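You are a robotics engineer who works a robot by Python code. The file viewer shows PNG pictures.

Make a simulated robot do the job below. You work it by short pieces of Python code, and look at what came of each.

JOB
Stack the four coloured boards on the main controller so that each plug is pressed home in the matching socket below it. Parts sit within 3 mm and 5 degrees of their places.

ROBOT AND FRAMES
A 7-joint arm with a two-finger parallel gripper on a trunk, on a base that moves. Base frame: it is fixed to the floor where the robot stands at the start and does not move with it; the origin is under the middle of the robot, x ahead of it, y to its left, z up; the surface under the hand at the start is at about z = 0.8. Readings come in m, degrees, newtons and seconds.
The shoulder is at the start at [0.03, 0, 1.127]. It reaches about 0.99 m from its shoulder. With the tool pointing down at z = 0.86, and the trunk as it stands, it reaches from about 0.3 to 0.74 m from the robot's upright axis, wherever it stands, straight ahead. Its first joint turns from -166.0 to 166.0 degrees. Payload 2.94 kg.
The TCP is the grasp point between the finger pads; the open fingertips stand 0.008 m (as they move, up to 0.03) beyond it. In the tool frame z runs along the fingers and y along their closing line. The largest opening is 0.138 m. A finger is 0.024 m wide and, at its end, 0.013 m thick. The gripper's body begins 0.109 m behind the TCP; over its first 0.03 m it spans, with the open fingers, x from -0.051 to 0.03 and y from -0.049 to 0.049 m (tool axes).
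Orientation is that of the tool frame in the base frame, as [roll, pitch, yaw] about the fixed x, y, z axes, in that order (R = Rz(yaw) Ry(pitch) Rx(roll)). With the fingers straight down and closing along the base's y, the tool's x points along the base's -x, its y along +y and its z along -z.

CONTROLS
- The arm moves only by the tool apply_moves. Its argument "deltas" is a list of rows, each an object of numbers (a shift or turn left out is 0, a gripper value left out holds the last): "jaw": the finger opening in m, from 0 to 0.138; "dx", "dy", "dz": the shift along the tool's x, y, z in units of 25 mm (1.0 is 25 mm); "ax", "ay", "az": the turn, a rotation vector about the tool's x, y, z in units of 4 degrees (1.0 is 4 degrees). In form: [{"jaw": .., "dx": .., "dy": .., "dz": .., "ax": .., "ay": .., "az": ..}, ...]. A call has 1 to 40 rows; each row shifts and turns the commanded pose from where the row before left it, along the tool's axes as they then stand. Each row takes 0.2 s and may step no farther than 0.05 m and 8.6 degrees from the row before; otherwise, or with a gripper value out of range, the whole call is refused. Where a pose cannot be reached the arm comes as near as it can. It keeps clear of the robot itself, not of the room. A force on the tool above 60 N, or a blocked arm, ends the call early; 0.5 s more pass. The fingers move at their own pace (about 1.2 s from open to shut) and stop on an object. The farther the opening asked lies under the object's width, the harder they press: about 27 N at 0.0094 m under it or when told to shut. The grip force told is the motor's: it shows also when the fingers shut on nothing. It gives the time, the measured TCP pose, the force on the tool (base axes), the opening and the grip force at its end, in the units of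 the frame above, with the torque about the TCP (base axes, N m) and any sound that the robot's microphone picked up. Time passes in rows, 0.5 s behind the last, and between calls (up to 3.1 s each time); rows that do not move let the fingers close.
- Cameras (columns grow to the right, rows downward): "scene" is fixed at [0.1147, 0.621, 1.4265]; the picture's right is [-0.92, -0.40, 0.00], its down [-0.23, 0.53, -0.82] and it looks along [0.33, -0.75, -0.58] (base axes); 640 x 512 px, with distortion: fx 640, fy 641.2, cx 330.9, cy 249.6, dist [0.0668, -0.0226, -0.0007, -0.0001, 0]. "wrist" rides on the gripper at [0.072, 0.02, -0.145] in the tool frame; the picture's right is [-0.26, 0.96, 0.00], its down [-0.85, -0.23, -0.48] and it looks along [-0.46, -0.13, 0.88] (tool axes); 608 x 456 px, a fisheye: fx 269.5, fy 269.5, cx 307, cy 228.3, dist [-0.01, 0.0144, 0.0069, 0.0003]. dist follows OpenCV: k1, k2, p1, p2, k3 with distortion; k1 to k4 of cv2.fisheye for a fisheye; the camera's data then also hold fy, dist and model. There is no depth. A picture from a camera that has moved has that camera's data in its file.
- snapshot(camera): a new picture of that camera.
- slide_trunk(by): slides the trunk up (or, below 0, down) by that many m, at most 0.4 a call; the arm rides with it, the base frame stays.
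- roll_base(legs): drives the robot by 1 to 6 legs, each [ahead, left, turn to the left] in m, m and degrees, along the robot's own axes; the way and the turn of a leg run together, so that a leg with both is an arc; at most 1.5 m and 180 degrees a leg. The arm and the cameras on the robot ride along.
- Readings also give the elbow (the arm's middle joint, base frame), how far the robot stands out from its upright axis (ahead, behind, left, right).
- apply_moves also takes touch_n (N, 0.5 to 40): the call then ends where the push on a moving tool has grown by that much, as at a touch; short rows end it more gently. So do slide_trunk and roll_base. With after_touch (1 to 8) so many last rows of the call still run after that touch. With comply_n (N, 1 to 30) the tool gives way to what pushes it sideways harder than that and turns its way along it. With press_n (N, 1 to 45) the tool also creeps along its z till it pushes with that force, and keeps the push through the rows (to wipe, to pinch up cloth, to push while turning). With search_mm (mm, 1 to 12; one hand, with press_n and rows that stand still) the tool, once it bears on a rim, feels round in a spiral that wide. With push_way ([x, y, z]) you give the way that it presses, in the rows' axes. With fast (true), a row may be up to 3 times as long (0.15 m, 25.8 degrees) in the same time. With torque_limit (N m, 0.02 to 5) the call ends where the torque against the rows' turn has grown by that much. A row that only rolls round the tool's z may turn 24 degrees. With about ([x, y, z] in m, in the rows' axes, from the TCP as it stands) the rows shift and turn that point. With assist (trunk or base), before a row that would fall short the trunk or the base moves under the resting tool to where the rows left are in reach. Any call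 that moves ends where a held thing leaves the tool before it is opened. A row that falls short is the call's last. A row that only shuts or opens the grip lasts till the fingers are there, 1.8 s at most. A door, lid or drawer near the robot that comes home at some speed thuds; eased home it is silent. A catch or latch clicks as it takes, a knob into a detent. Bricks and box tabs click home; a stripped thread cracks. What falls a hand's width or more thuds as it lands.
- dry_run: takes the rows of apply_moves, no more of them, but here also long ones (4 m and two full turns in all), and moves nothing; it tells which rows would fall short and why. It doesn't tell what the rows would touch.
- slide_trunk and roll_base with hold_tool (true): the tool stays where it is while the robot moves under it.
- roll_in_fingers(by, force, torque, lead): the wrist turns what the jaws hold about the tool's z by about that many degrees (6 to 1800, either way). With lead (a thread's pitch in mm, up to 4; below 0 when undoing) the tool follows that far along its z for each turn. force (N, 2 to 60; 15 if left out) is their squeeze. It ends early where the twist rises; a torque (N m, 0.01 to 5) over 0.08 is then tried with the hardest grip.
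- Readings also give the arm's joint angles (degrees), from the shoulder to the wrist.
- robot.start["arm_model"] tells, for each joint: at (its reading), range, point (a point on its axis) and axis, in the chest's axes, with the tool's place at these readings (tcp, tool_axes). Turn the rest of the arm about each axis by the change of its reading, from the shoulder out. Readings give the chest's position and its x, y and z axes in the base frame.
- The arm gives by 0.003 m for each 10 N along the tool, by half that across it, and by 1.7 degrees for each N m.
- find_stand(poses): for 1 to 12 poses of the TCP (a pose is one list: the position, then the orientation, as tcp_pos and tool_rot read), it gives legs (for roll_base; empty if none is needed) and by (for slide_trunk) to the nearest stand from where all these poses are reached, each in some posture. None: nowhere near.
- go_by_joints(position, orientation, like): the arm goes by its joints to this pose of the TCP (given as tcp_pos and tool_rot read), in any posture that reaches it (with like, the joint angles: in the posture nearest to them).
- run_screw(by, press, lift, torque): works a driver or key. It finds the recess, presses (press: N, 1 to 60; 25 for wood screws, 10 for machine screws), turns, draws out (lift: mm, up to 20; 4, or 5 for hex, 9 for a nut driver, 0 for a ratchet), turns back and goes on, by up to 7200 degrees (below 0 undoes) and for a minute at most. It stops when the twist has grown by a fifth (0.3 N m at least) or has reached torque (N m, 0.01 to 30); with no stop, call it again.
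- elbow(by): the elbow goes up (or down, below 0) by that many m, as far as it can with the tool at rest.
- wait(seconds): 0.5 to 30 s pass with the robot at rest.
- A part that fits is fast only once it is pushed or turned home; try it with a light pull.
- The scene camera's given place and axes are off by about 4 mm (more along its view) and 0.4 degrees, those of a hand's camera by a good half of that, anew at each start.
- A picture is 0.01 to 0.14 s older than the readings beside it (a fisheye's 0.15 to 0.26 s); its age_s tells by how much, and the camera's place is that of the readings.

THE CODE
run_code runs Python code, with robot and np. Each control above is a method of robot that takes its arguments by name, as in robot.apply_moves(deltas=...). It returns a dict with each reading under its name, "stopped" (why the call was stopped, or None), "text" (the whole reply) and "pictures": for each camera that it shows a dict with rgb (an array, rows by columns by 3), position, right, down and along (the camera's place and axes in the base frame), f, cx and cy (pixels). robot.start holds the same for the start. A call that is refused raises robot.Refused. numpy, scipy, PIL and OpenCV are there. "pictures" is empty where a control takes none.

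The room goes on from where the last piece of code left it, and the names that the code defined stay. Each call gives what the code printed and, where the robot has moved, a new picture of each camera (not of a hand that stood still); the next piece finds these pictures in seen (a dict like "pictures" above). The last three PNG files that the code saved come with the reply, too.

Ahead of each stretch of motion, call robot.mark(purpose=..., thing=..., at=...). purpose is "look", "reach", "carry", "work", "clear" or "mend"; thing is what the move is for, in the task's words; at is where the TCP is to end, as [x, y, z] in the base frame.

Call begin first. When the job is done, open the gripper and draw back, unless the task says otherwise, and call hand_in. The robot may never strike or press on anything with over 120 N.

Request:
begin()

```text
The code runs in /workdir/runs/start0.
clock: 0.0
tcp_pos: [0.3925, -0.0324, 1.1141]
tool_rot: [180.0, 0.0, 180.0]
contact_force: [-0.1, -0.2, -0.5]
moment: [-0.01, 0.01, -0.01]
finger_gap: 0.138
grip_force: 0.1
joint angles: [-14.0, -1.3, -18.7, 113.6, -0.5, 67.6, -4.6]
elbow: [0.0549, -0.0052, 1.4867]
trunk travel left (down, up): [-0.347, 0.107]
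robot x, y, heading: [0.0039, 0.0003, -0.1]
stands out: [0.443, 0.283, 0.283, 0.283]
chest position: [-0.0003, -0.0004, 1.1265]
chest axes: [[1.0, 0.0, 0.0], [0.0, 1.0, 0.0], [0.0, 0.0, 1.0]]
at 0 s; pictures: scene, wrist
```

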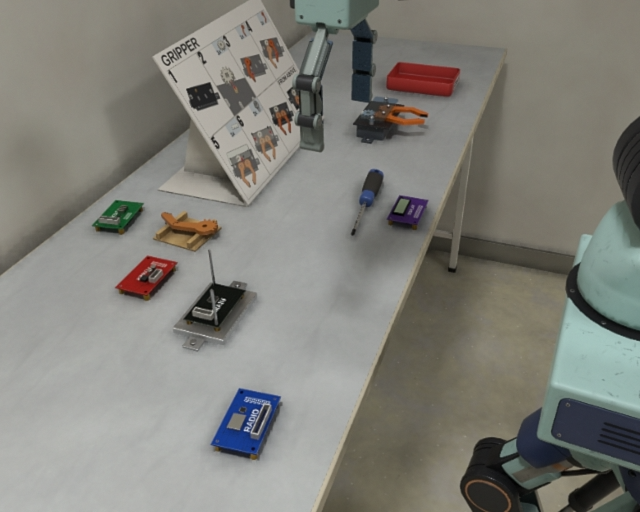

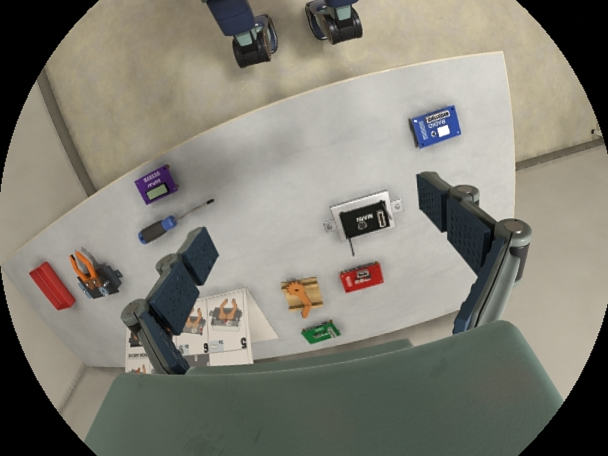

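```python
import cv2, json
from PIL import Image
print({k:(v if k not in('pictures',) else None) for k,v in robot.start.items()})
for c,p in robot.start['pictures'].items():
    print(c,{k:v for k,v in p.items() if k!='rgb'}, p['rgb'].shape)
def crop(img,x0,y0,x1,y1,s,name):
    im=Image.fromarray(img[y0:y1,x0:x1]).resize(((x1-x0)*s,(y1-y0)*s),Image.BICUBIC); im.save(name)
S=robot.start['pictures']['scene']['rgb']; W=robot.start['pictures']['wrist']['rgb']
crop(S,80,180,280,360,5,'a.png')
crop(S,190,370,310,470,8,'b.png')
crop(W,270,90,480,360,4,'c.png')
```

```text
{'stopped': None, 'text': 'clock: 0.0\ntcp_pos: [0.3925, -0.0324, 1.1141]\ntool_rot: [180.0, 0.0, 180.0]\ncontact_force: [-0.1, -0.2, -0.5]\nmoment: [-0.01, 0.01, -0.01]\nfinger_gap: 0.138\ngrip_force: 0.1\njoint angles: [-14.0, -1.3, -18.7, 113.6, -0.5, 67.6, -4.6]\nelbow: [0.0549, -0.0052, 1.4867]\ntrunk travel left (down, up): [-0.347, 0.107]\nrobot x, y, heading: [0.0039, 0.0003, -0.1]\nstands out: [0.443, 0.283, 0.283, 0.283]\nchest position: [-0.0003, -0.0004, 1.1265]\nchest axes: [[1.0, 0.0, 0.0], [0.0, 1.0, 0.0], [0.0, 0.0, 1.0]]', 'clock': 0.0, 'tcp_pos': [0.3925, -0.0324, 1.1141], 'tool_rot': [180.0, 0.0, 180.0], 'contact_force': [-0.1, -0.2, -0.5], 'moment': [-0.01, 0.01, -0.01], 'finger_gap': 0.138, 'grip_force': 0.1, 'joint angles': [-14.0, -1.3, -18.7, 113.6, -0.5, 67.6, -4.6], 'elbow': [0.0549, -0.0052, 1.4867], 'trunk travel left (down, up)': [-0.347, 0.107], 'robot x, y, heading': [0.0039, 0.0003, -0.1], 'stands out': [0.443, 0.283, 0.283, 0.283], 'chest position': [-0.0003, -0.0004, 1.1265], 'chest axes': [[1.0, 0.0, 0.0], [0.0, 1.0, 0.0], [0.0, 0.0, 1.0]], 'pictures': None, 'arm_model': {'at': [-13.97, -1.3, -18.74, 113.6, -0.5, 67.61, -4.56], 'range': [[-164.0, 164.0], [-84.0, 118.0], [-147.0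, 147.0], [2.0, 147.0], [-164.0, 164.0], [-115.0, 115.0], [-172.0, 172.0]], 'point': [[0.03, 0.0, -0.14], [0.03, 0.0, 0.0], [0.0276, -0.0006, 0.108], [0.0561, -0.0048, 0.3606], [0.1723, -0.0144, 0.3496], [0.3917, -0.032, 0.2591], [0.3917, -0.0321, 0.1891]], 'axis': [[0.0, 0.0, -1.0], [-0.2414, 0.9704, 0.0], [-0.0221, -0.0055, 0.9997], [0.083, 0.9965, 0.0073], [0.9218, -0.074, -0.3806], [0.0797, 0.9968, -0.0008], [0.0003, -0.0008, -1.0]], 'slides': [False, False, False, False, False, False, False], 'tcp': [0.3918, -0.0322, -0.0129], 'tool_axes': [[-1.0, 0.0002, -0.0003], [0.0002, 1.0, -0.0008], [0.0003, -0.0008, -1.0]]}}
scene {'position': array([0.1147, 0.621 , 1.4265]), 'right': array([-0.9173, -0.3982,  0.    ]), 'down': array([-0.2297,  0.5292, -0.8168]), 'along': array([ 0.3252, -0.7493, -0.5769]), 'f': 640.0, 'cx': 330.9, 'cy': 249.6, 'fy': 641.2, 'dist': array([ 0.0668, -0.0226, -0.0007, -0.0001,  0.    ]), 'model': 'radial', 'age_s': 0.042} (512, 640, 3)
wrist {'position': array([ 0.3219, -0.0131,  1.2597]), 'right': array([ 0.2622,  0.965 , -0.0025]), 'down': array([ 0.8492, -0.2296,  0.4755]), 'along': array([ 0.4583, -0.1269, -0.8797]), 'f': 269.5, 'cx': 307.0, 'cy': 228.3, 'fy': 269.5, 'dist': array([-0.01  ,  0.0144,  0.0069,  0.0003]), 'model': 'fisheye', 'age_s': 0.185} (456, 608, 3)
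at 0 s; pictures: a.png, b.png, c.png
```

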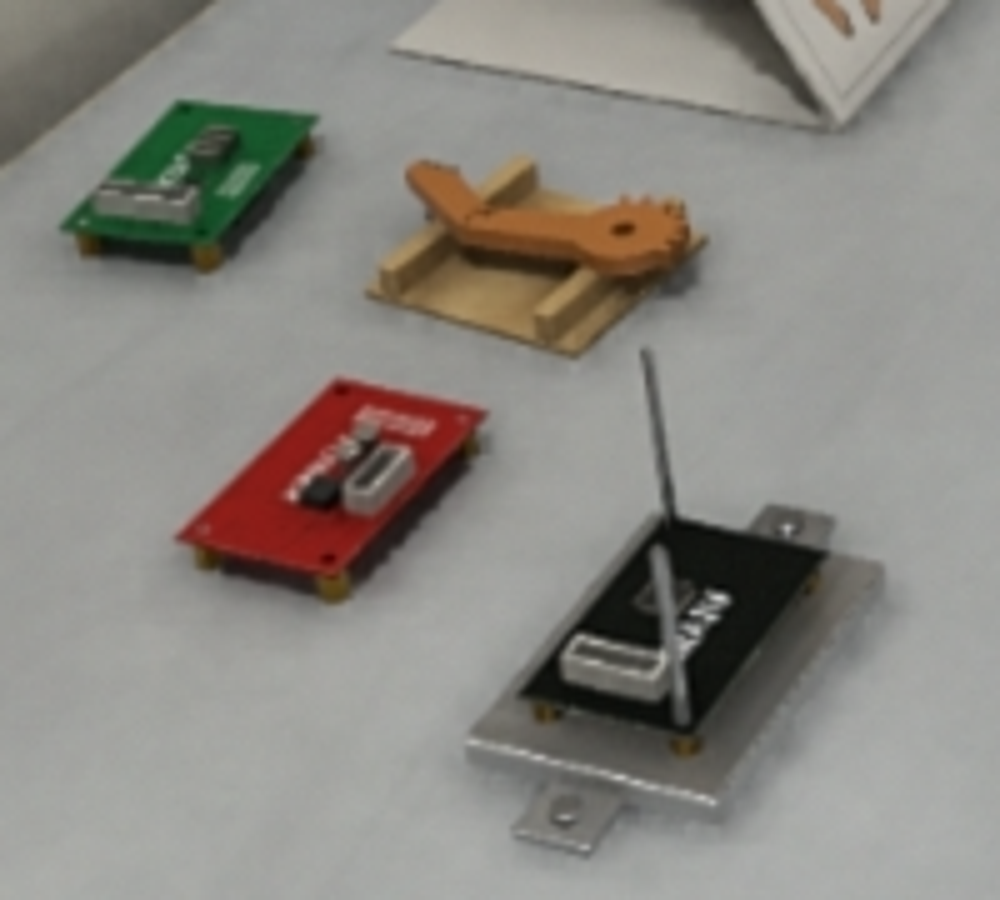

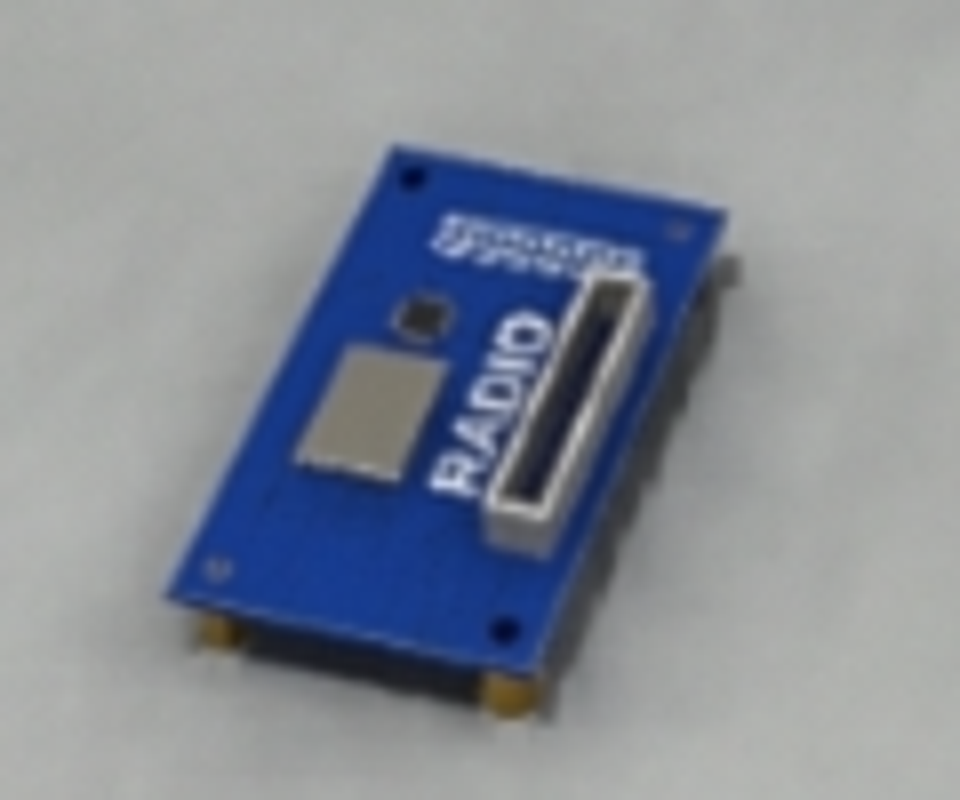

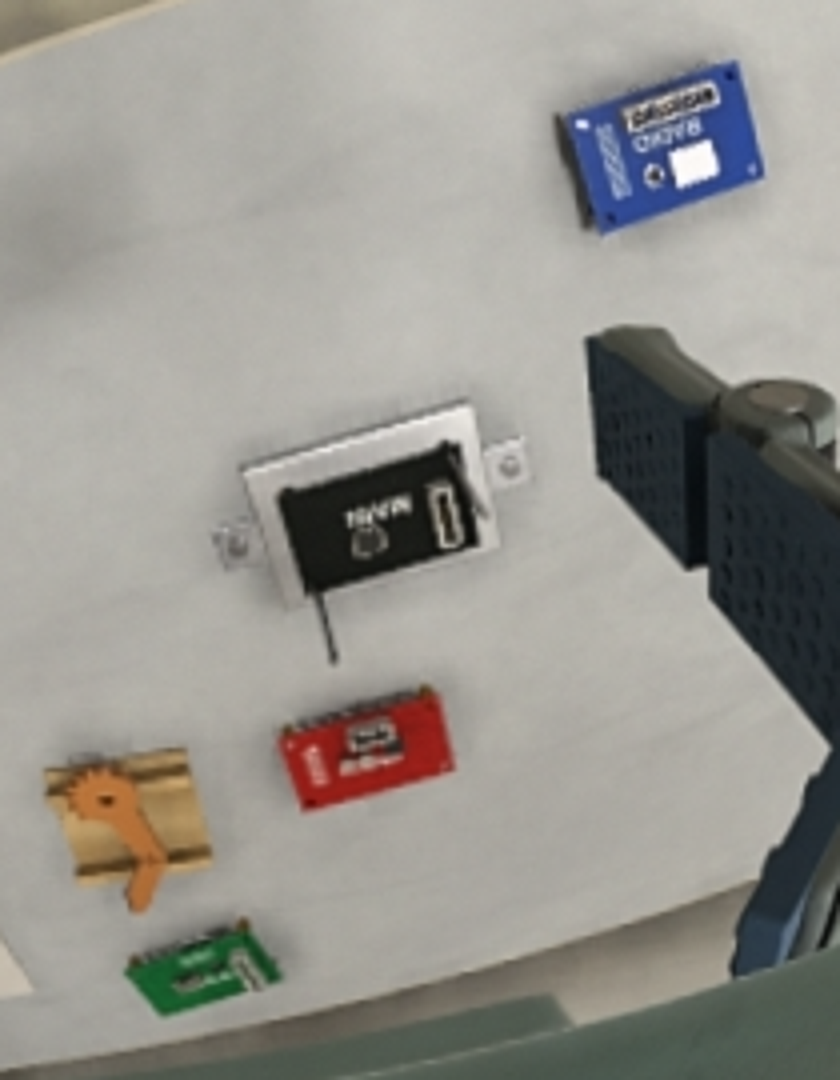

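```python
from scipy.spatial.transform import Rotation as Rot
def Kof(p): return np.array([[p['f'],0,p['cx']],[0,p.get('fy',p['f']),p['cy']],[0,0,1.]])
def Rof(p):
    R=np.array([p['right'],p['down'],p['along']],float)
    u,s,vt=np.linalg.svd(R); return u@vt
def proj(p,P):
    P=np.asarray(P,float).reshape(-1,3)
    c=(P-np.array(p['position']))@Rof(p).T
    d=np.array(p['dist'],float)
    if p['model']=='fisheye':
        r=np.hypot(c[:,0],c[:,1]); th=np.arctan2(r,c[:,2])
        td=th*(1+d[0]*th**2+d[1]*th**4+d[2]*th**6+d[3]*th**8)
        s=td/np.maximum(r,1e-12)
        x=c[:,0]*s;y=c[:,1]*s
    else:
        a=c[:,0]/c[:,2];b=c[:,1]/c[:,2];r2=a*a+b*b
        k=1+d[0]*r2+d[1]*r2**2+d[4]*r2**3
        x=a*k+2*d[2]*a*b+d[3]*(r2+2*a*a); y=b*k+d[2]*(r2+2*b*b)+2*d[3]*a*b
    return np.c_[x*p['f']+p['cx'],y*p.get('fy',p['f'])+p['cy']]
def ray(p,uv):
    uv=np.asarray(uv,float).reshape(-1,1,2)
    if p['model']=='fisheye':
        n=cv2.fisheye.undistortPoints(uv,Kof(p),np.array(p['dist'],float))
    else:
        n=cv2.undistortPoints(uv,Kof(p),np.array(p['dist'],float))
    n=np.c_[n.reshape(-1,2),np.ones(len(uv))]
    d=n@Rof(p); return d/np.linalg.norm(d,axis=1,keepdims=True)
def onz(p,uv,z):
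    d=ray(p,uv); o=np.array(p['position']); t=(z-o[2])/d[:,2]; return o+d*t[:,None]
def tri(obs):
    A=np.zeros((3,3));b=np.zeros(3)
    for p,uv in obs:
        d=ray(p,uv)[0];M=np.eye(3)-np.outer(d,d);A+=M;b+=M@np.array(p['position'])
    X=np.linalg.solve(A,b)
    return X,[np.round(proj(p,X)[0]-np.array(uv),2) for p,uv in obs]
def top(p,cx,cy,z,half=0.07,n=700):
    # picture up = +x, picture left = +y
    g=(np.arange(n)+.5-n/2)*(2*half/n)
    Y,X=np.meshgrid(cy-g,cx-g)
    uv=proj(p,np.c_[X.ravel(),Y.ravel(),np.full(n*n,z)]).astype(np.float32)
    return cv2.remap(p['rgb'],uv[:,0].reshape(n,n),uv[:,1].reshape(n,n),cv2.INTER_CUBIC)
s0=robot.start['pictures']['scene']; w0=robot.start['pictures']['wrist']
def A(x,y): return (80+(x+.5)/5-.5,180+(y+.5)/5-.5)
def B(x,y): return (190+(x+.5)/8-.5,370+(y+.5)/8-.5)
def C(x,y): return (270+(x+.5)/4-.5,90+(y+.5)/4-.5)
for nm,a,c in [('blue1',B(392,145),C(600,235)),('blue2',B(728,211),C(568,114)),('blue3',B(540,674),C(738,60)),('blue4',B(165,597),C(765,177)),
  ('red1',A(336,377),C(303,812)),('red2',A(489,411),C(279,736)),('red3',A(338,573),C(440,690)),('red4',A(177,540),C(456,769)),
  ('pinA',A(646,348),C(334,662)),('pinB',A(658,546),C(481,515)),('main2',A(830,553),C(279,492)),('main4',A(520,695),C(478,545)),
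  ('g1',A(177,100),C(163,1017)),('g2',A(320,116),C(124,970)),('g4',A(61,229),C(283,978))]:
    print(nm,*tri([(s0,a),(w0,c)]))
crop(S,370,180,450,240,12,'a.png'); crop(W,125,155,190,215,12,'b.png')
```

```text
blue1 [0.44766258 0.15285653 0.81812066] [array([-2.1 , -0.84]), array([-0.69, -1.49])]
blue2 [0.39207588 0.14578017 0.81991125] [array([-2.28, -0.68]), array([-0.79, -1.57])]
blue3 [0.37900661 0.23145476 0.81926165] [array([-3.47, -1.1 ]), array([-1.03, -2.14])]
blue4 [0.43462239 0.23981825 0.81789253] [array([-2.66, -1.08]), array([-0.76, -1.67])]
red1 [ 0.72726616 -0.03740464  0.81825849] [array([-0.76, -0.69]), array([-0.19, -0.7 ])]
red2 [ 0.67006249 -0.03983901  0.81947215] [array([-0.75, -0.59]), array([-0.21, -0.68])]
red3 [0.66397703 0.0465552  0.81993817] [array([-0.95, -0.75]), array([-0.26, -0.82])]
red4 [0.72127933 0.04973776 0.81750012] [array([-1.3 , -1.15]), array([-0.31, -1.11])]
pinA [ 0.58099351 -0.00558336  0.89124626] [array([-0.89, -0.65]), array([-0.31, -0.89])]
pinB [0.53288875 0.06530623 0.8850629 ] [array([-0.77, -0.47]), array([-0.27, -0.7 ])]
main2 [ 0.52980617 -0.01188471  0.82681801] [array([-1.12, -0.57]), array([-0.42, -0.96])]
main4 [0.58149233 0.07452911 0.82361169] [array([-1.59, -1.02]), array([-0.49, -1.31])]
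g1 [ 0.88742285 -0.15895276  0.81770856] [array([-0.54, -0.67]), array([-0.09, -0.55])]
g2 [ 0.83212805 -0.1697579   0.81817713] [array([-0.51, -0.59]), array([-0.1 , -0.53])]
g4 [ 0.87009341 -0.07513956  0.81603024] [array([-0.74, -0.87]), array([-0.13, -0.71])]
at 0 s; pictures: a.png, b.png
```

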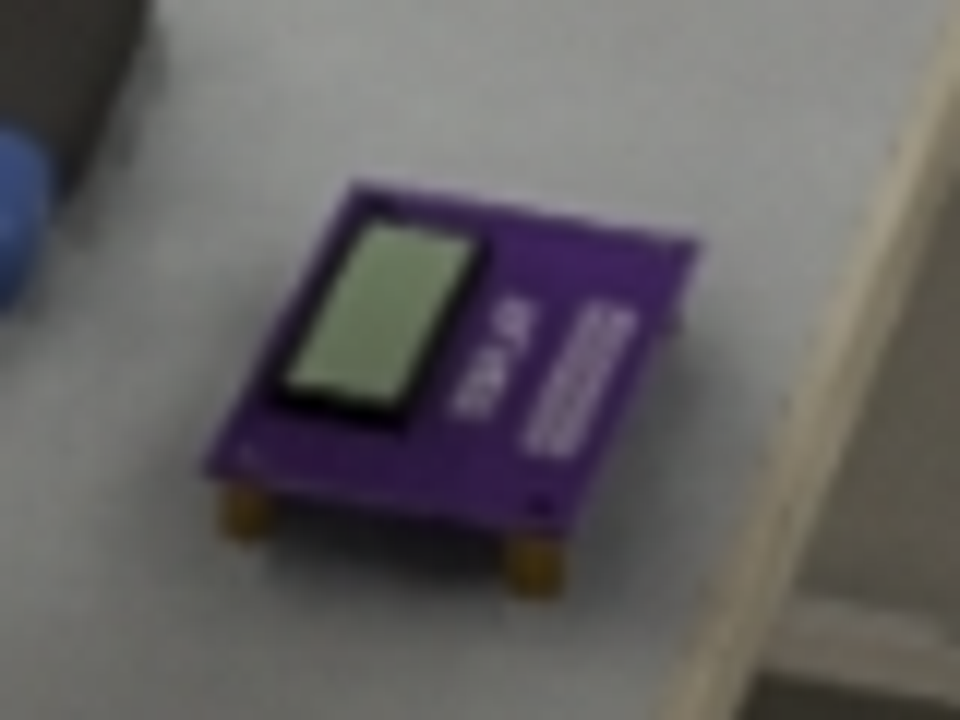

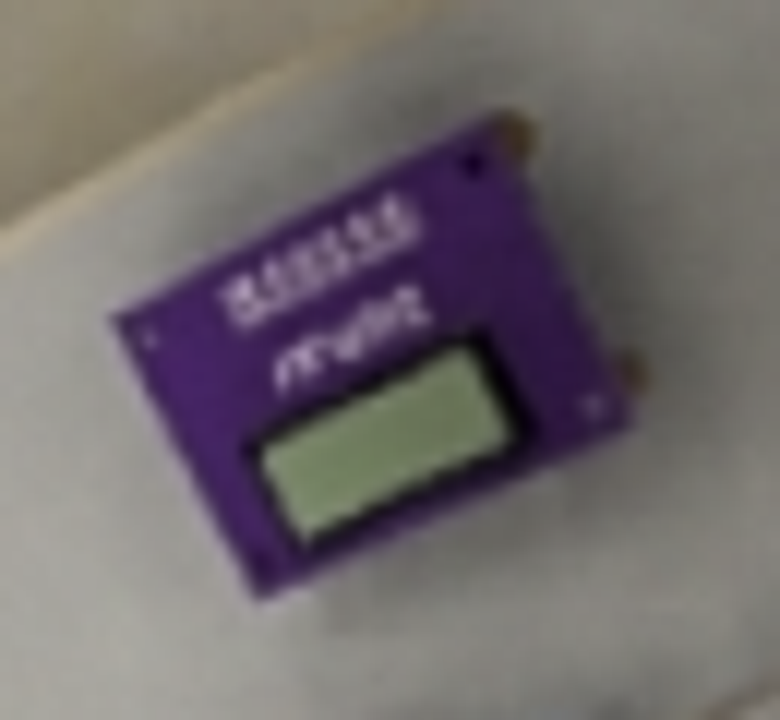

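```python
def snap(cam,n=1):
    ps=[robot.snapshot(camera=cam)['pictures'][cam] for i in range(n)]
    p=dict(ps[-1]); p['rgb']=np.mean([q['rgb'].astype(float) for q in ps],0).round().astype(np.uint8); return p
s0=snap('scene',6); w0=snap('wrist',6)
print(w0['position'],w0['along'])
def D(x,y): return (370+(x+.5)/12-.5,180+(y+.5)/12-.5)
def E(x,y): return (125+(x+.5)/12-.5,155+(y+.5)/12-.5)
for a,c in [(D(352,182),E(257,603)),(D(706,240),E(108,317)),(D(572,535),E(497,117)),(D(200,472),E(634,422))]:
    print(*tri([(s0,a),(w0,c)]))
cs={'main':(0.556,0.031,0.825),'blue':(0.4135,0.1925,0.819),'red':(0.6956,0.005,0.819),'green':(0.851,-0.122,0.8175),'purple':(0.385,-0.24,0.819)}
rows=[np.hstack([top(p,*c,half=0.06,n=400) for c in cs.values()]) for p in (s0,w0)]
Image.fromarray(np.vstack(rows)).save('a.png')
```

```text
[ 0.3219 -0.0131  1.2597] [ 0.4583 -0.1269 -0.8797]
[ 0.41159684 -0.37480401  0.82246496] [array([-1.19,  0.02]), array([-0.71, -0.78])]
[ 0.35648844 -0.37856434  0.82255714] [array([-1.4 ,  0.22]), array([-0.92, -0.82])]
[ 0.35151945 -0.29065979  0.82273983] [array([-2.04,  0.16]), array([-1.26, -1.33])]
[ 0.40614295 -0.28983246  0.82059405] [array([-1.13, -0.05]), array([-0.65, -0.8 ])]
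at 0 s; pictures: a.png
```

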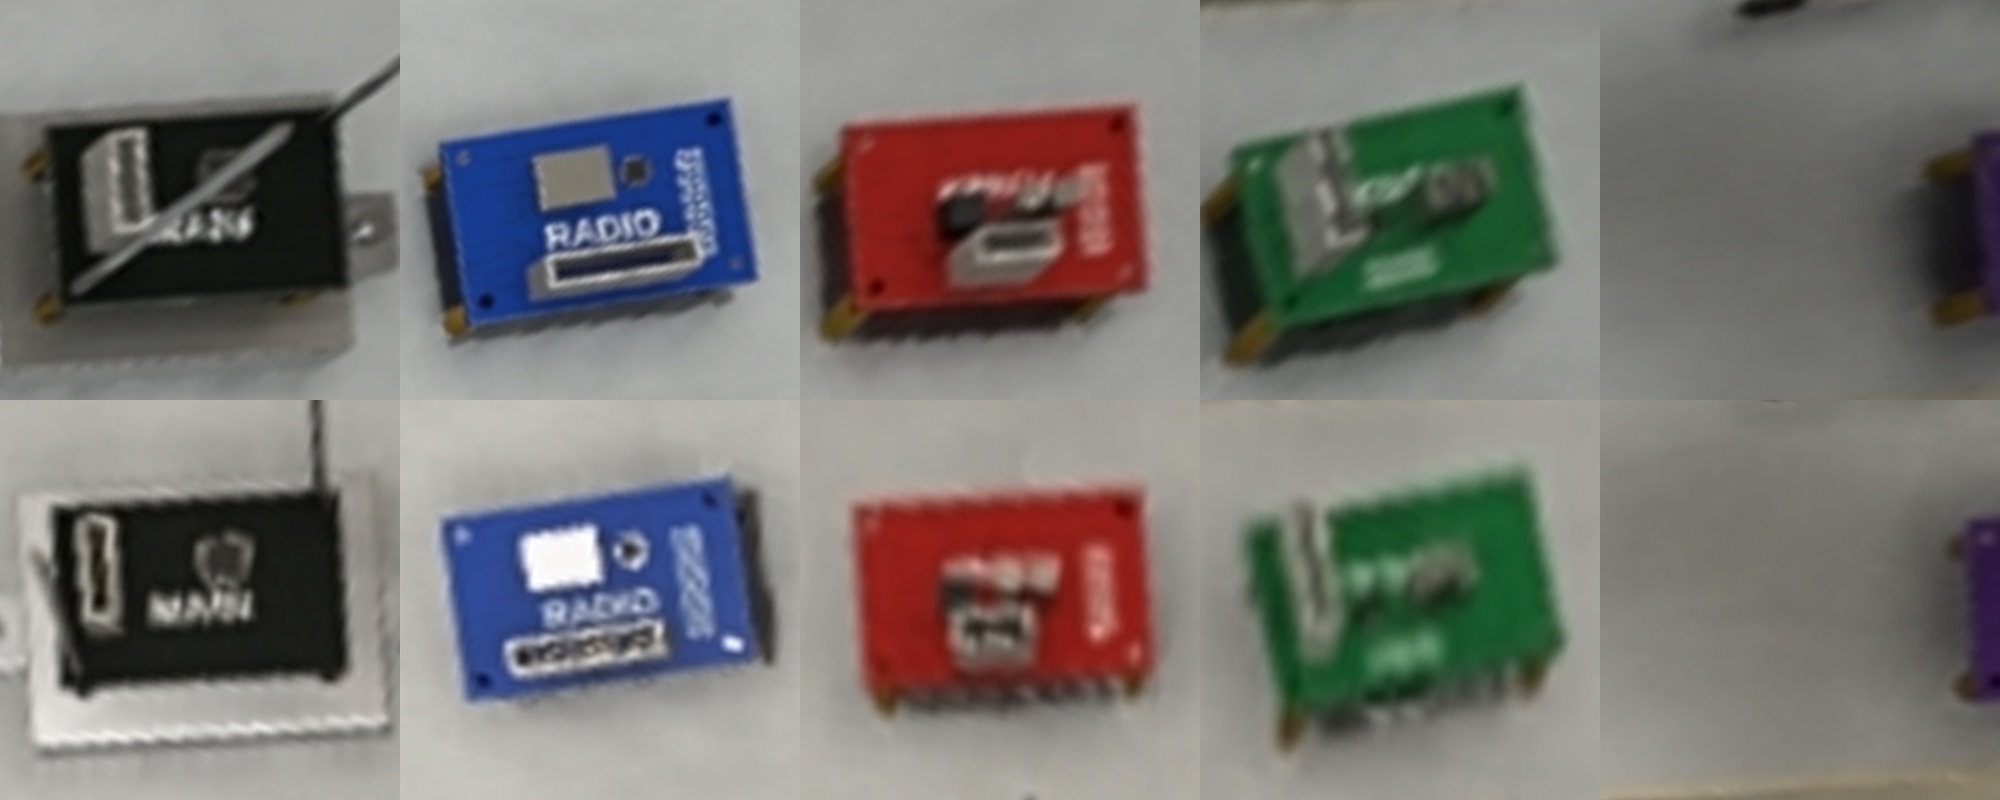

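```python
print('edge',onz(s0,[(315,505),(400,305),(505,50)],0.803))
print('sign base',onz(s0,[(160,189),(247,205),(300,148)],0.803))
print('sign corner',tri([(s0,(247,205)),(w0,(246,289))]))
# top corner of sign: same y as the near edge
for uv in [(153,57),(260,0)]:
    for z in (0.95,1.0,1.03,1.06): print(uv,onz(s0,[uv],z))
print('wheel',onz(w0,[(255,67),(345,42)],0.06), onz(s0,[(462,485)],0.08))
for z in (0.7,0.8,0.9,1.0): print('body',z,onz(s0,[(582,236),(538,432)],z))
poses=[[0.556,0.031,0.85,180,0,90],[0.556,0.031,0.95,180,0,90],[0.696,0.005,0.83,180,0,-90],[0.851,-0.122,0.83,180,0,-79],[0.851,-0.122,0.93,180,0,-79],[0.4135,0.18,0.83,180,0,98],[0.381,-0.334,0.83,180,0,93]]
print(robot.find_stand(poses=poses)['text'])
Image.fromarray(np.hstack([top(p,0.381,-0.334,0.822,half=0.06,n=400) for p in (s0,w0)])).save('a.png')
crop(s0['rgb'],270,0,400,160,6,'b.png')
crop(w0['rgb'],100,150,560,400,3,'c.png')
```

```text
edge [[ 0.29295644  0.25314416  0.803     ]
 [ 0.31354192 -0.09797407  0.803     ]
 [ 0.40027995 -1.33170103  0.803     ]]
sign base [[ 0.85075135 -0.24319049  0.803     ]
 [ 0.66753935 -0.25865968  0.803     ]
 [ 0.67969711 -0.51217055  0.803     ]]
sign corner (array([ 0.66525957, -0.25015585,  0.81077902]), [array([-1.52, -1.16]), array([-0.47, -1.48])])
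(153, 57) [[ 1.03514558 -0.51509593  0.95      ]]
(153, 57) [[ 0.93856157 -0.39588335  1.        ]]
(153, 57) [[ 0.88061117 -0.3243558   1.03      ]]
(153, 57) [[ 0.82266077 -0.25282825  1.06      ]]
(260, 0) [[ 1.04848482 -1.03045146  0.95      ]]
(260, 0) [[ 0.9505011 -0.8571617  1.       ]]
(260, 0) [[ 0.89171087 -0.75318784  1.03      ]]
(260, 0) [[ 0.83292064 -0.64921398  1.06      ]]
wheel [[ 0.13413013 -0.19509855  0.06      ]
 [ 0.12812589  0.20224781  0.06      ]] [[ 0.2005798  -0.36160841  0.08      ]]
body 0.7 [[ 0.08033185 -0.56653613  0.7       ]
 [ 0.08491    -0.03428862  0.7       ]]
body 0.8 [[ 0.0850625  -0.40307624  0.8       ]
 [ 0.08901048  0.0559094   0.8       ]]
body 0.9 [[ 0.08979314 -0.23961634  0.9       ]
 [ 0.09311096  0.14610742  0.9       ]]
body 1.0 [[ 0.09452379 -0.07615645  1.        ]
 [ 0.09721144  0.23630544  1.        ]]
legs: [[0.375, -0.075, 0.0], [0.0, 0.0, 15.0]]
by: -0.3
at 0 s; pictures: scene, wrist, a.png, b.png, c.png
```

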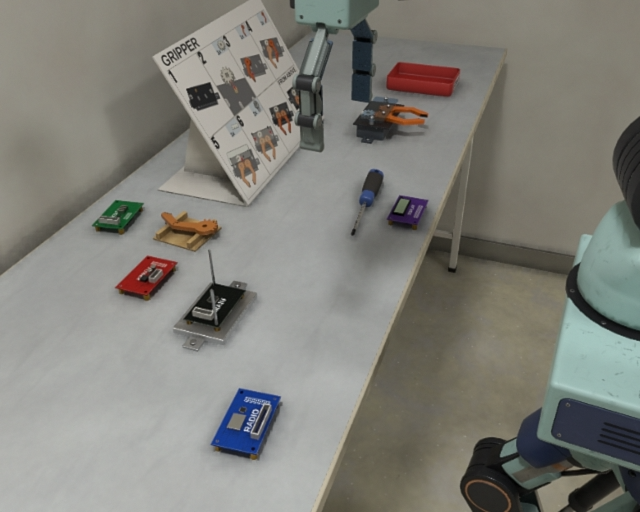

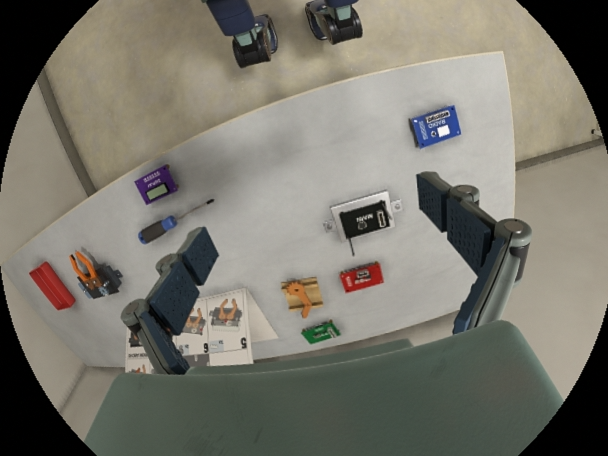

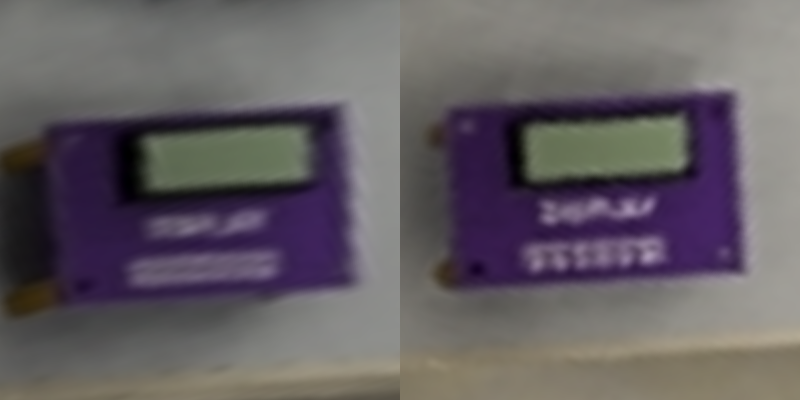

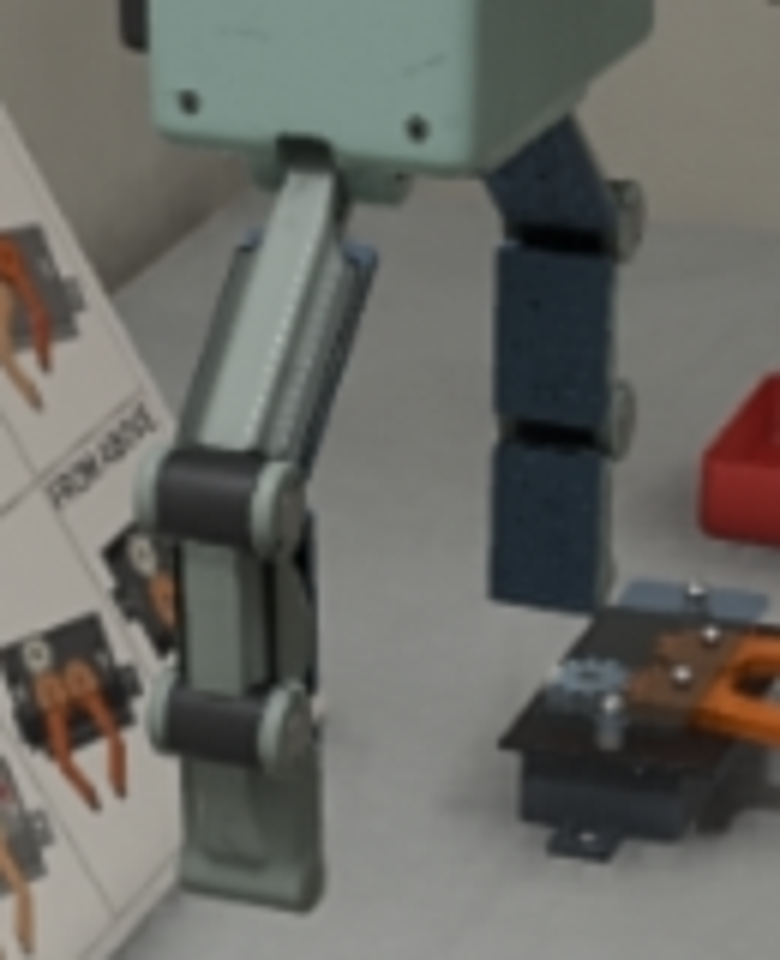

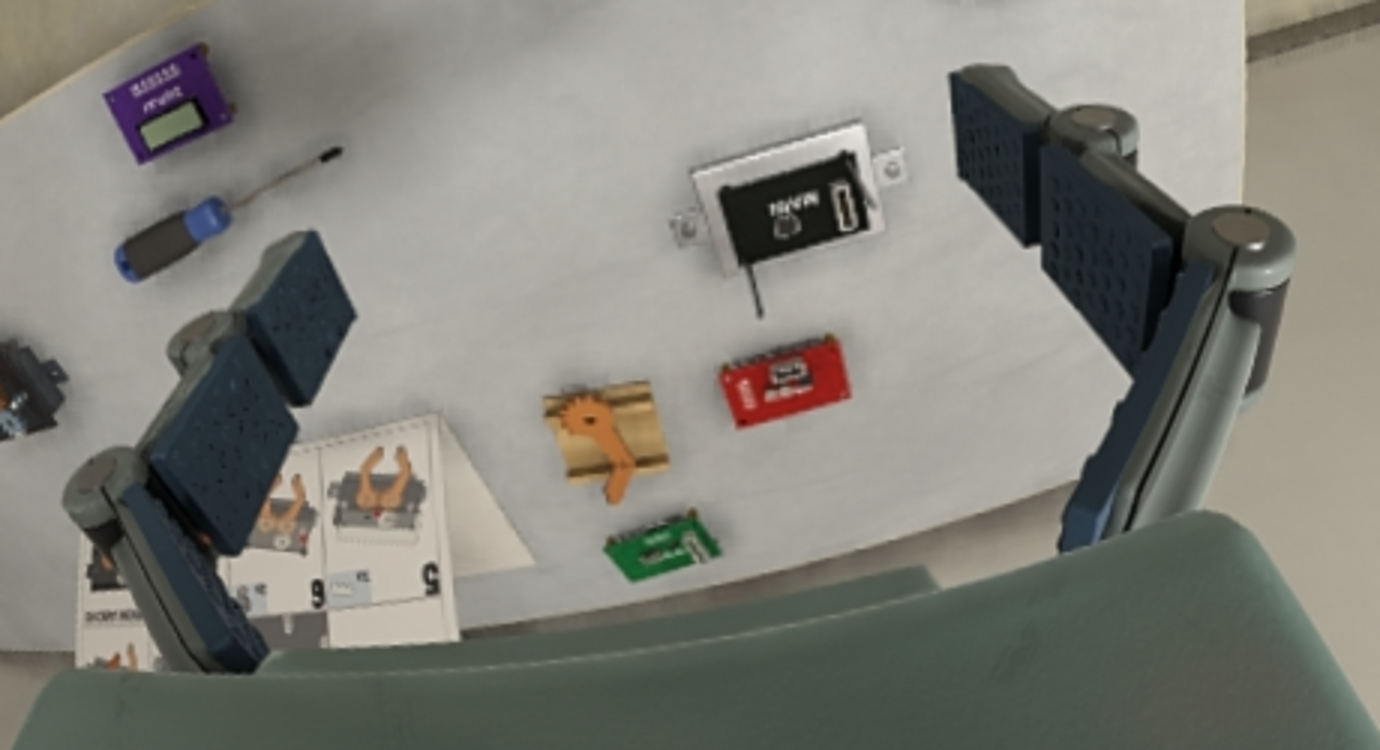

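```python
from scipy.optimize import least_squares
am=robot.start['arm_model']
q0=np.array(am['at']); rng=np.array(am['range'])
def fk(q):
    R=np.eye(3);t=np.zeros(3);pts=[]
    for i in range(7):
        a=np.array(am['axis'][i]);a=a/np.linalg.norm(a);p=np.array(am['point'][i])
        pts.append(R@p+t)
        Ri=Rot.from_rotvec(a*np.radians(q[i]-q0[i])).as_matrix()
        t=t+R@(p-Ri@p);R=R@Ri
    return R@np.array(am['tcp'])+t,R@np.array(am['tool_axes']).T,pts
def Ryaw(y): return Rot.from_euler('xyz',[180,0,y],degrees=True).as_matrix()
def ik(P,R,chest,qi):
    def f(q):
        p,r,_=fk(q); return np.r_[(p+chest-P)*1000,Rot.from_matrix(r@R.T).as_rotvec()*200,(q[[2,4]])*0.002]
    s=least_squares(f,qi,bounds=(rng[:,0],rng[:,1])); return s.x.round(1),np.abs(s.fun[:6]).max().round(2)
for roll in (0.13,0.145,0.16):
  print(roll)
  for P,y in [([0.556,0.031,0.85],90),([0.556,0.031,0.96],270),([0.696,-0.015,0.83],273),([0.851,-0.122,0.83],101),([0.851,-0.122,0.92],101),([0.415,0.173,0.83],278),([0.415,0.173,0.9],278),([0.381,-0.334,0.83],273)]:
    print(P,y,*ik(np.array(P),Ryaw(y),np.array([roll,0,1.1265]),np.array([0,20,0,90,0,70,-(y-180)*0.9])))
```

```text
0.13
[0.556, 0.031, 0.85] 90 [ -4.5  30.3  -0.  123.3  -0.   26.4  94.5] 0.0
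[0.556, 0.031, 0.96] 270 [ -4.5  16.   -0.  120.6  -0.   43.3 -85.5] 0.0
[0.696, -0.015, 0.83] 273 [  1.6  46.7  -0.   93.4  -0.   39.9 -94.6] 0.0
[0.851, -0.122, 0.83] 101 [10.  76.6 -0.  31.3 -0.  72.1 69. ] 0.0
[0.851, -0.122, 0.92] 101 [10.  70.5 -0.  28.8 -0.  80.7 69. ] 0.0
[0.415, 0.173, 0.83] 278 [-34.1  26.5  -0.  139.7  -0.   13.9 -63.9] 0.0
[0.415, 0.173, 0.9] 278 [-34.1  13.7  -0.  139.2  -0.   27.1 -63.9] 0.0
[0.381, -0.334, 0.83] 273 [  56.5   33.5   -0.   122.5   -0.    24.  -149.5] 0.0
0.145
[0.556, 0.031, 0.85] 90 [ -4.7  28.9  -0.  126.2  -0.   24.9  94.7] 0.0
[0.556, 0.031, 0.96] 270 [ -4.6  14.1  -0.  123.5  -0.   42.4 -85.4] 0.0
[0.696, -0.015, 0.83] 273 [  1.7  45.   -0.   97.   -0.   38.  -94.6] 0.0
[0.851, -0.122, 0.83] 101 [10.2 71.3 -0.  42.  -0.  66.6 68.8] 0.0
[0.851, -0.122, 0.92] 101 [10.2 64.7 -0.  40.4 -0.  75.  68.8] 0.0
[0.415, 0.173, 0.83] 278 [-35.8  25.6  -0.  141.8  -0.   12.5 -62.2] 0.0
[0.415, 0.173, 0.9] 278 [-35.8  12.4  -0.  141.4  -0.   26.2 -62.2] 0.0
[0.381, -0.334, 0.83] 273 [  58.3   32.8   -0.   124.1   -0.    23.1 -151.3] 0.0
0.16
[0.556, 0.031, 0.85] 90 [ -4.8  27.6  -0.  129.   -0.   23.4  94.9] 0.0
[0.556, 0.031, 0.96] 270 [ -4.8  12.2   0.  126.2   0.   41.6 -85.2] 0.0
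[0.696, -0.015, 0.83] 273 [  1.7  43.4  -0.  100.4  -0.   36.1 -94.7] 0.0
[0.851, -0.122, 0.83] 101 [10.5 67.5 -0.  49.9 -0.  62.6 68.5] 0.0
[0.851, -0.122, 0.92] 101 [10.5 60.5 -0.  48.6 -0.  70.9 68.5] 0.0
[0.415, 0.173, 0.83] 278 [-37.5  24.9  -0.  143.9  -0.   11.2 -60.5] 0.0
[0.415, 0.173, 0.9] 278 [-37.5  11.    0.  143.5   0.   25.5 -60.5] 0.0
[0.381, -0.334, 0.83] 273 [  60.2   32.2   -0.   125.6   -0.    22.2 -153.2] 0.0
at 0 s; pictures: none, as the robot has not moved
```

```python
robot.mark(purpose='reach',thing='red board',at=[0.696,-0.015,0.84])
r=robot.roll_base(legs=[[0.145,0,0]])
print(r['text'])
```

```text
clock: 1.5
tcp_pos: [0.5338, -0.0315, 1.1144]
tool_rot: [180.0, 0.0, -179.9]
contact_force: [-0.4, -0.3, -0.2]
moment: [0.0, -0.01, -0.03]
finger_gap: 0.138
grip_force: 0.1
joint angles: [-14.0, -1.3, -18.7, 113.6, -0.5, 67.6, -4.6]
elbow: [0.1993, -0.0046, 1.4878]
trunk travel left (down, up): [-0.347, 0.107]
robot x, y, heading: [0.1416, -0.0011, -0.0]
stands out: [0.443, 0.283, 0.283, 0.283]
chest position: [0.1437, 0.0001, 1.1259]
chest axes: [[1.0, 0.0014, -0.0001], [-0.0014, 1.0, 0.0], [0.0001, 0.0, 1.0]]
at 2 s; pictures: scene, wrist
```

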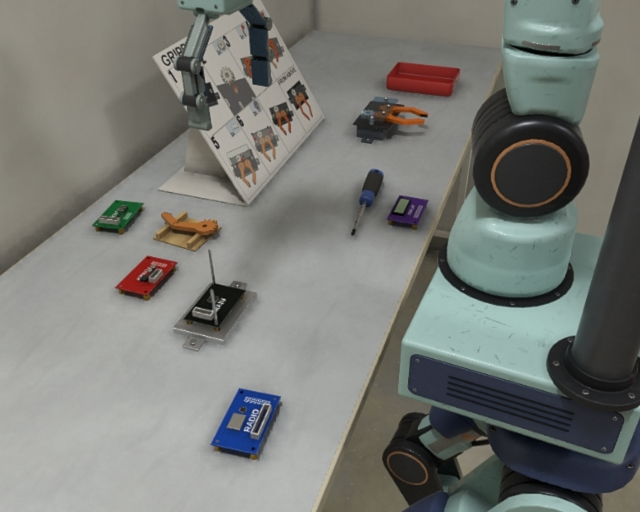

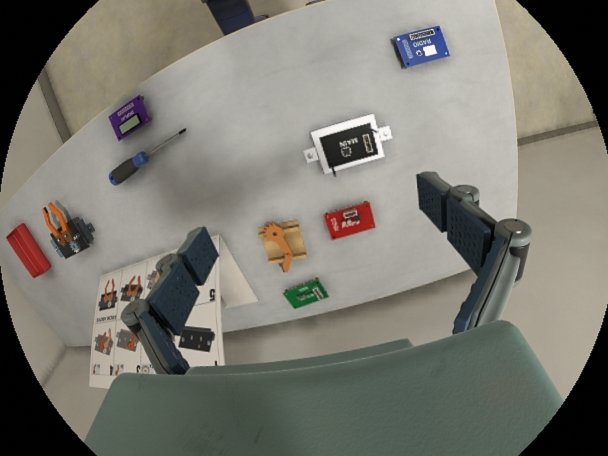

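```python
LOG=[]
def rec(tag,r,n=4):
    w=snap('wrist',n); s=snap('scene',n)
    LOG.append(dict(tag=tag,r={k:v for k,v in r.items() if k!='pictures'},w=w,s=s,cmd=(CP.copy(),CR.copy()))); return w,s
def Rr(r): return Rot.from_euler('xyz',r['tool_rot'],degrees=True).as_matrix()
CP=np.array([0.5348,-0.0318,1.114]); CR=Ryaw(180); JAW=0.138
w1,s1=rec('rolled',r)
print(w1['position'], (np.array(w1['position'])-r['tcp_pos'])@Rr(r), (np.array(w0['position'])-robot.start['tcp_pos'])@Rr(robot.start))
def rows_for(poses):
    P,R=CP.copy(),CR.copy(); rows=[]
    for p,Rn,j in poses:
        d=R.T@(p-P)/0.025; a=np.degrees(Rot.from_matrix(R.T@Rn).as_rotvec())/4
        row=dict(dx=d[0],dy=d[1],dz=d[2],ax=a[0],ay=a[1],az=a[2]); row={k:float(v) for k,v in row.items()}
        if j is not None: row['jaw']=float(j)
        rows.append(row); P,R=np.array(p),Rn
    return rows
def path(via,turn=0,jaw=None,Rend=None,step=0.035,astep=8.0,tspan=(0,1),jspan=(0,1),nmin=2):
    # Bezier through control points; turn about base z in degrees
    from math import comb
    pts=np.array([CP]+[np.array(v,float) for v in via]); k=len(pts)-1
    u=np.linspace(0,1,400); c=sum(comb(k,i)*(u**i*(1-u)**(k-i))[:,None]*pts[i] for i in range(k+1))
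    L=np.r_[0,np.cumsum(np.linalg.norm(np.diff(c,axis=0),axis=1))]+u*1e-9
    Rt=Rot.from_euler('z',turn,degrees=True).as_matrix()@CR
    ex=np.zeros(3) if Rend is None else Rot.from_matrix(Rt.T@Rend).as_rotvec()
    for n in range(nmin,41):
        t=(np.arange(n)+.5)/n; v=np.minimum(1,np.minimum(t,1-t)/0.15+0.15); s=np.cumsum(v)/v.sum()
        out=[]
        for si in s:
            p=np.array([np.interp(si*L[-1],L,c[:,i]) for i in range(3)])
            f=np.clip((si-tspan[0])/(tspan[1]-tspan[0]),0,1); g=np.clip((si-jspan[0])/(jspan[1]-jspan[0]),0,1)
            out.append((p,Rot.from_euler('z',turn*f,degrees=True).as_matrix()@CR@Rot.from_rotvec(ex*f).as_matrix(),None if jaw is None or g<=0 else jaw))
        rows=rows_for(out)
        if max(np.linalg.norm([q['dx'],q['dy'],q['dz']]) for q in rows)*0.025<=step and max(np.linalg.norm([q['ax'],q['ay'],q['az']]) for q in rows)*4<=astep: return out
    raise Exception('too long')
def run(poses,**kw):
    global CP,CR,JAW,r
    r=robot.apply_moves(deltas=rows_for(poses),**kw)
    if r['stopped'] or 'press_n' in kw or 'comply_n' in kw: CP=np.array(r['tcp_pos']);CR=Rr(r)
    else: CP,CR=np.array(poses[-1][0]),poses[-1][1]
    print(r['text']); print('stopped',r['stopped'],'cmd',CP.round(4),'fk',(fk(np.array(r['joint angles']))[0]+r['chest position']).round(4))
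    return r
pp=path([[0.68,-0.018,1.02],[0.697,-0.015,0.89]],turn=93,jaw=0.08,tspan=(0,0.9))
print(robot.dry_run(deltas=rows_for(pp))['text'])
robot.mark(purpose='reach',thing='red board',at=[0.697,-0.015,0.84])
run(pp); w2,s2=rec('pre red',r)
crop(w2['rgb'],130,60,560,380,3,'a.png')
```

```text
[ 0.4634 -0.0111  1.2592] [ 0.07036429  0.02052284 -0.1448    ] [ 0.0706  0.0193 -0.1456]
every row is in reach
clock: 5.0
tcp_pos: [0.6964, -0.0146, 0.8888]
tool_rot: [-179.9, 0.0, -87.1]
contact_force: [0.8, -0.5, -0.5]
moment: [0.0, -0.03, -0.01]
finger_gap: 0.0802
grip_force: 0.1
joint angles: [0.5, 38.7, -1.6, 96.5, 1.7, 44.7, -95.8]
elbow: [0.4256, -0.0007, 1.3858]
joints allow a turn about the tool's z of: [310.0, -120.0]
trunk travel left (down, up): [-0.347, 0.107]
robot x, y, heading: [0.1461, -0.0021, -0.1]
stands out: [0.616, 0.283, 0.283, 0.283]
chest position: [0.1441, 0.0002, 1.1259]
chest axes: [[1.0, 0.0014, 0.0001], [-0.0014, 1.0, 0.0], [-0.0001, 0.0, 1.0]]
stopped None cmd [ 0.697 -0.015  0.89 ] fk [ 0.697  -0.0142  0.8894]
at 5 s; pictures: scene, wrist, a.png
```

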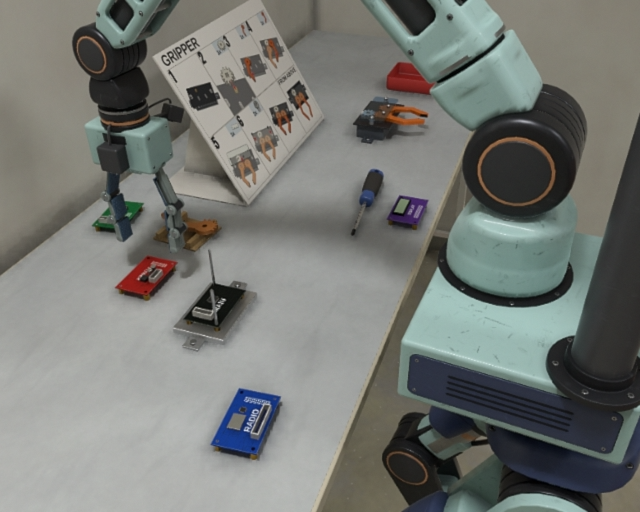

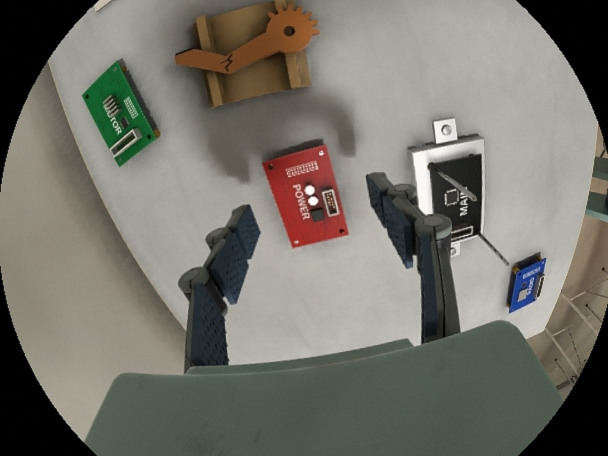

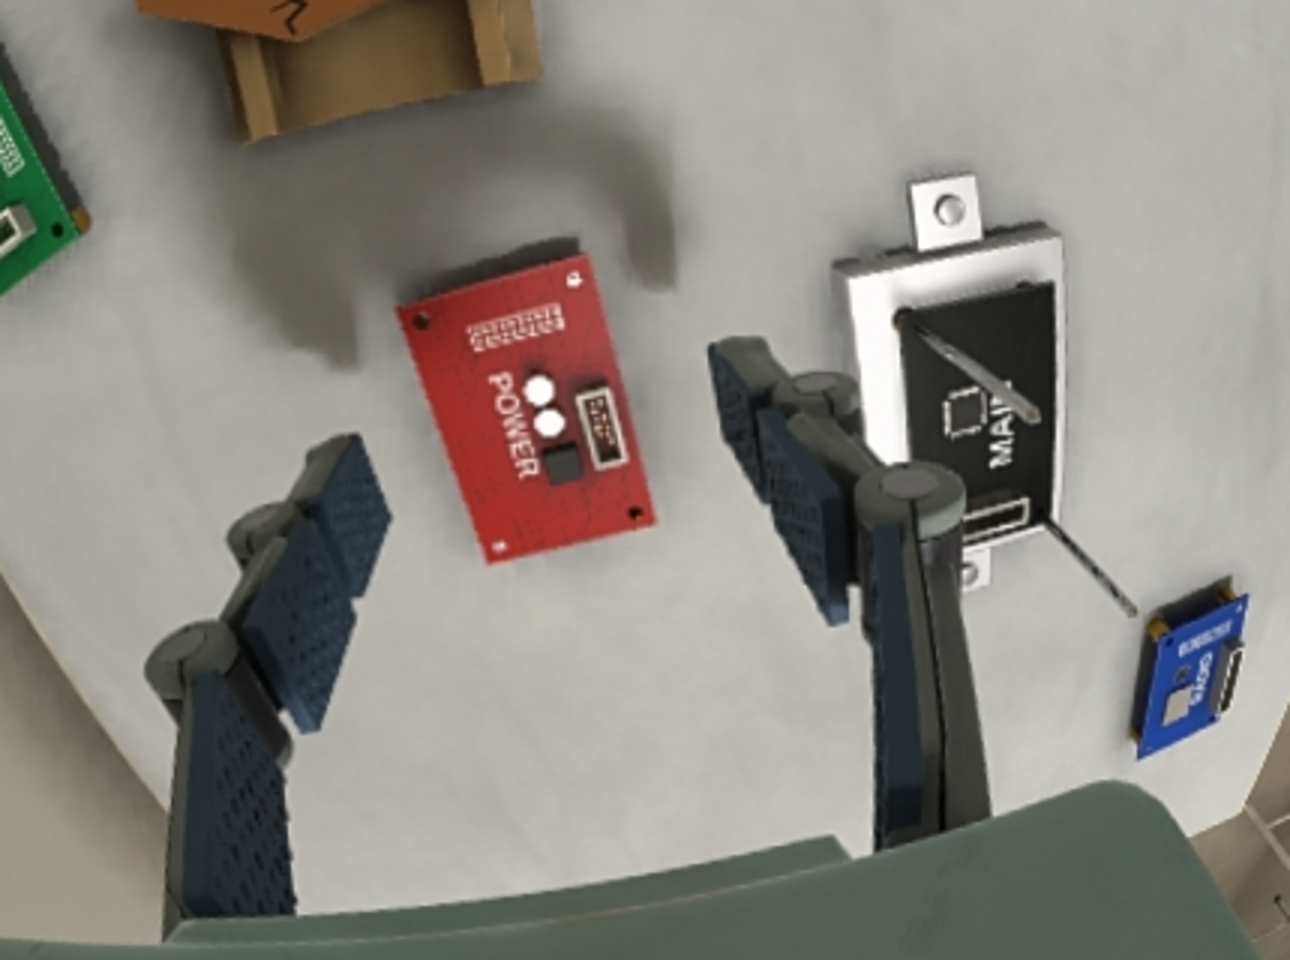

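```python
Image.fromarray(np.hstack([top(w2,0.696,0.005,0.817,half=0.06,n=600),top(w2,0.851,-0.122,0.817,half=0.06,n=600),top(w2,0.556,0.031,0.824,half=0.06,n=600)])).save('a.png')
crop(w2['rgb'],400,110,550,320,6,'b.png')
crop(w2['rgb'],210,125,420,275,7,'c.png')
```

```text
at 5 s; pictures: a.png, b.png, c.png
```

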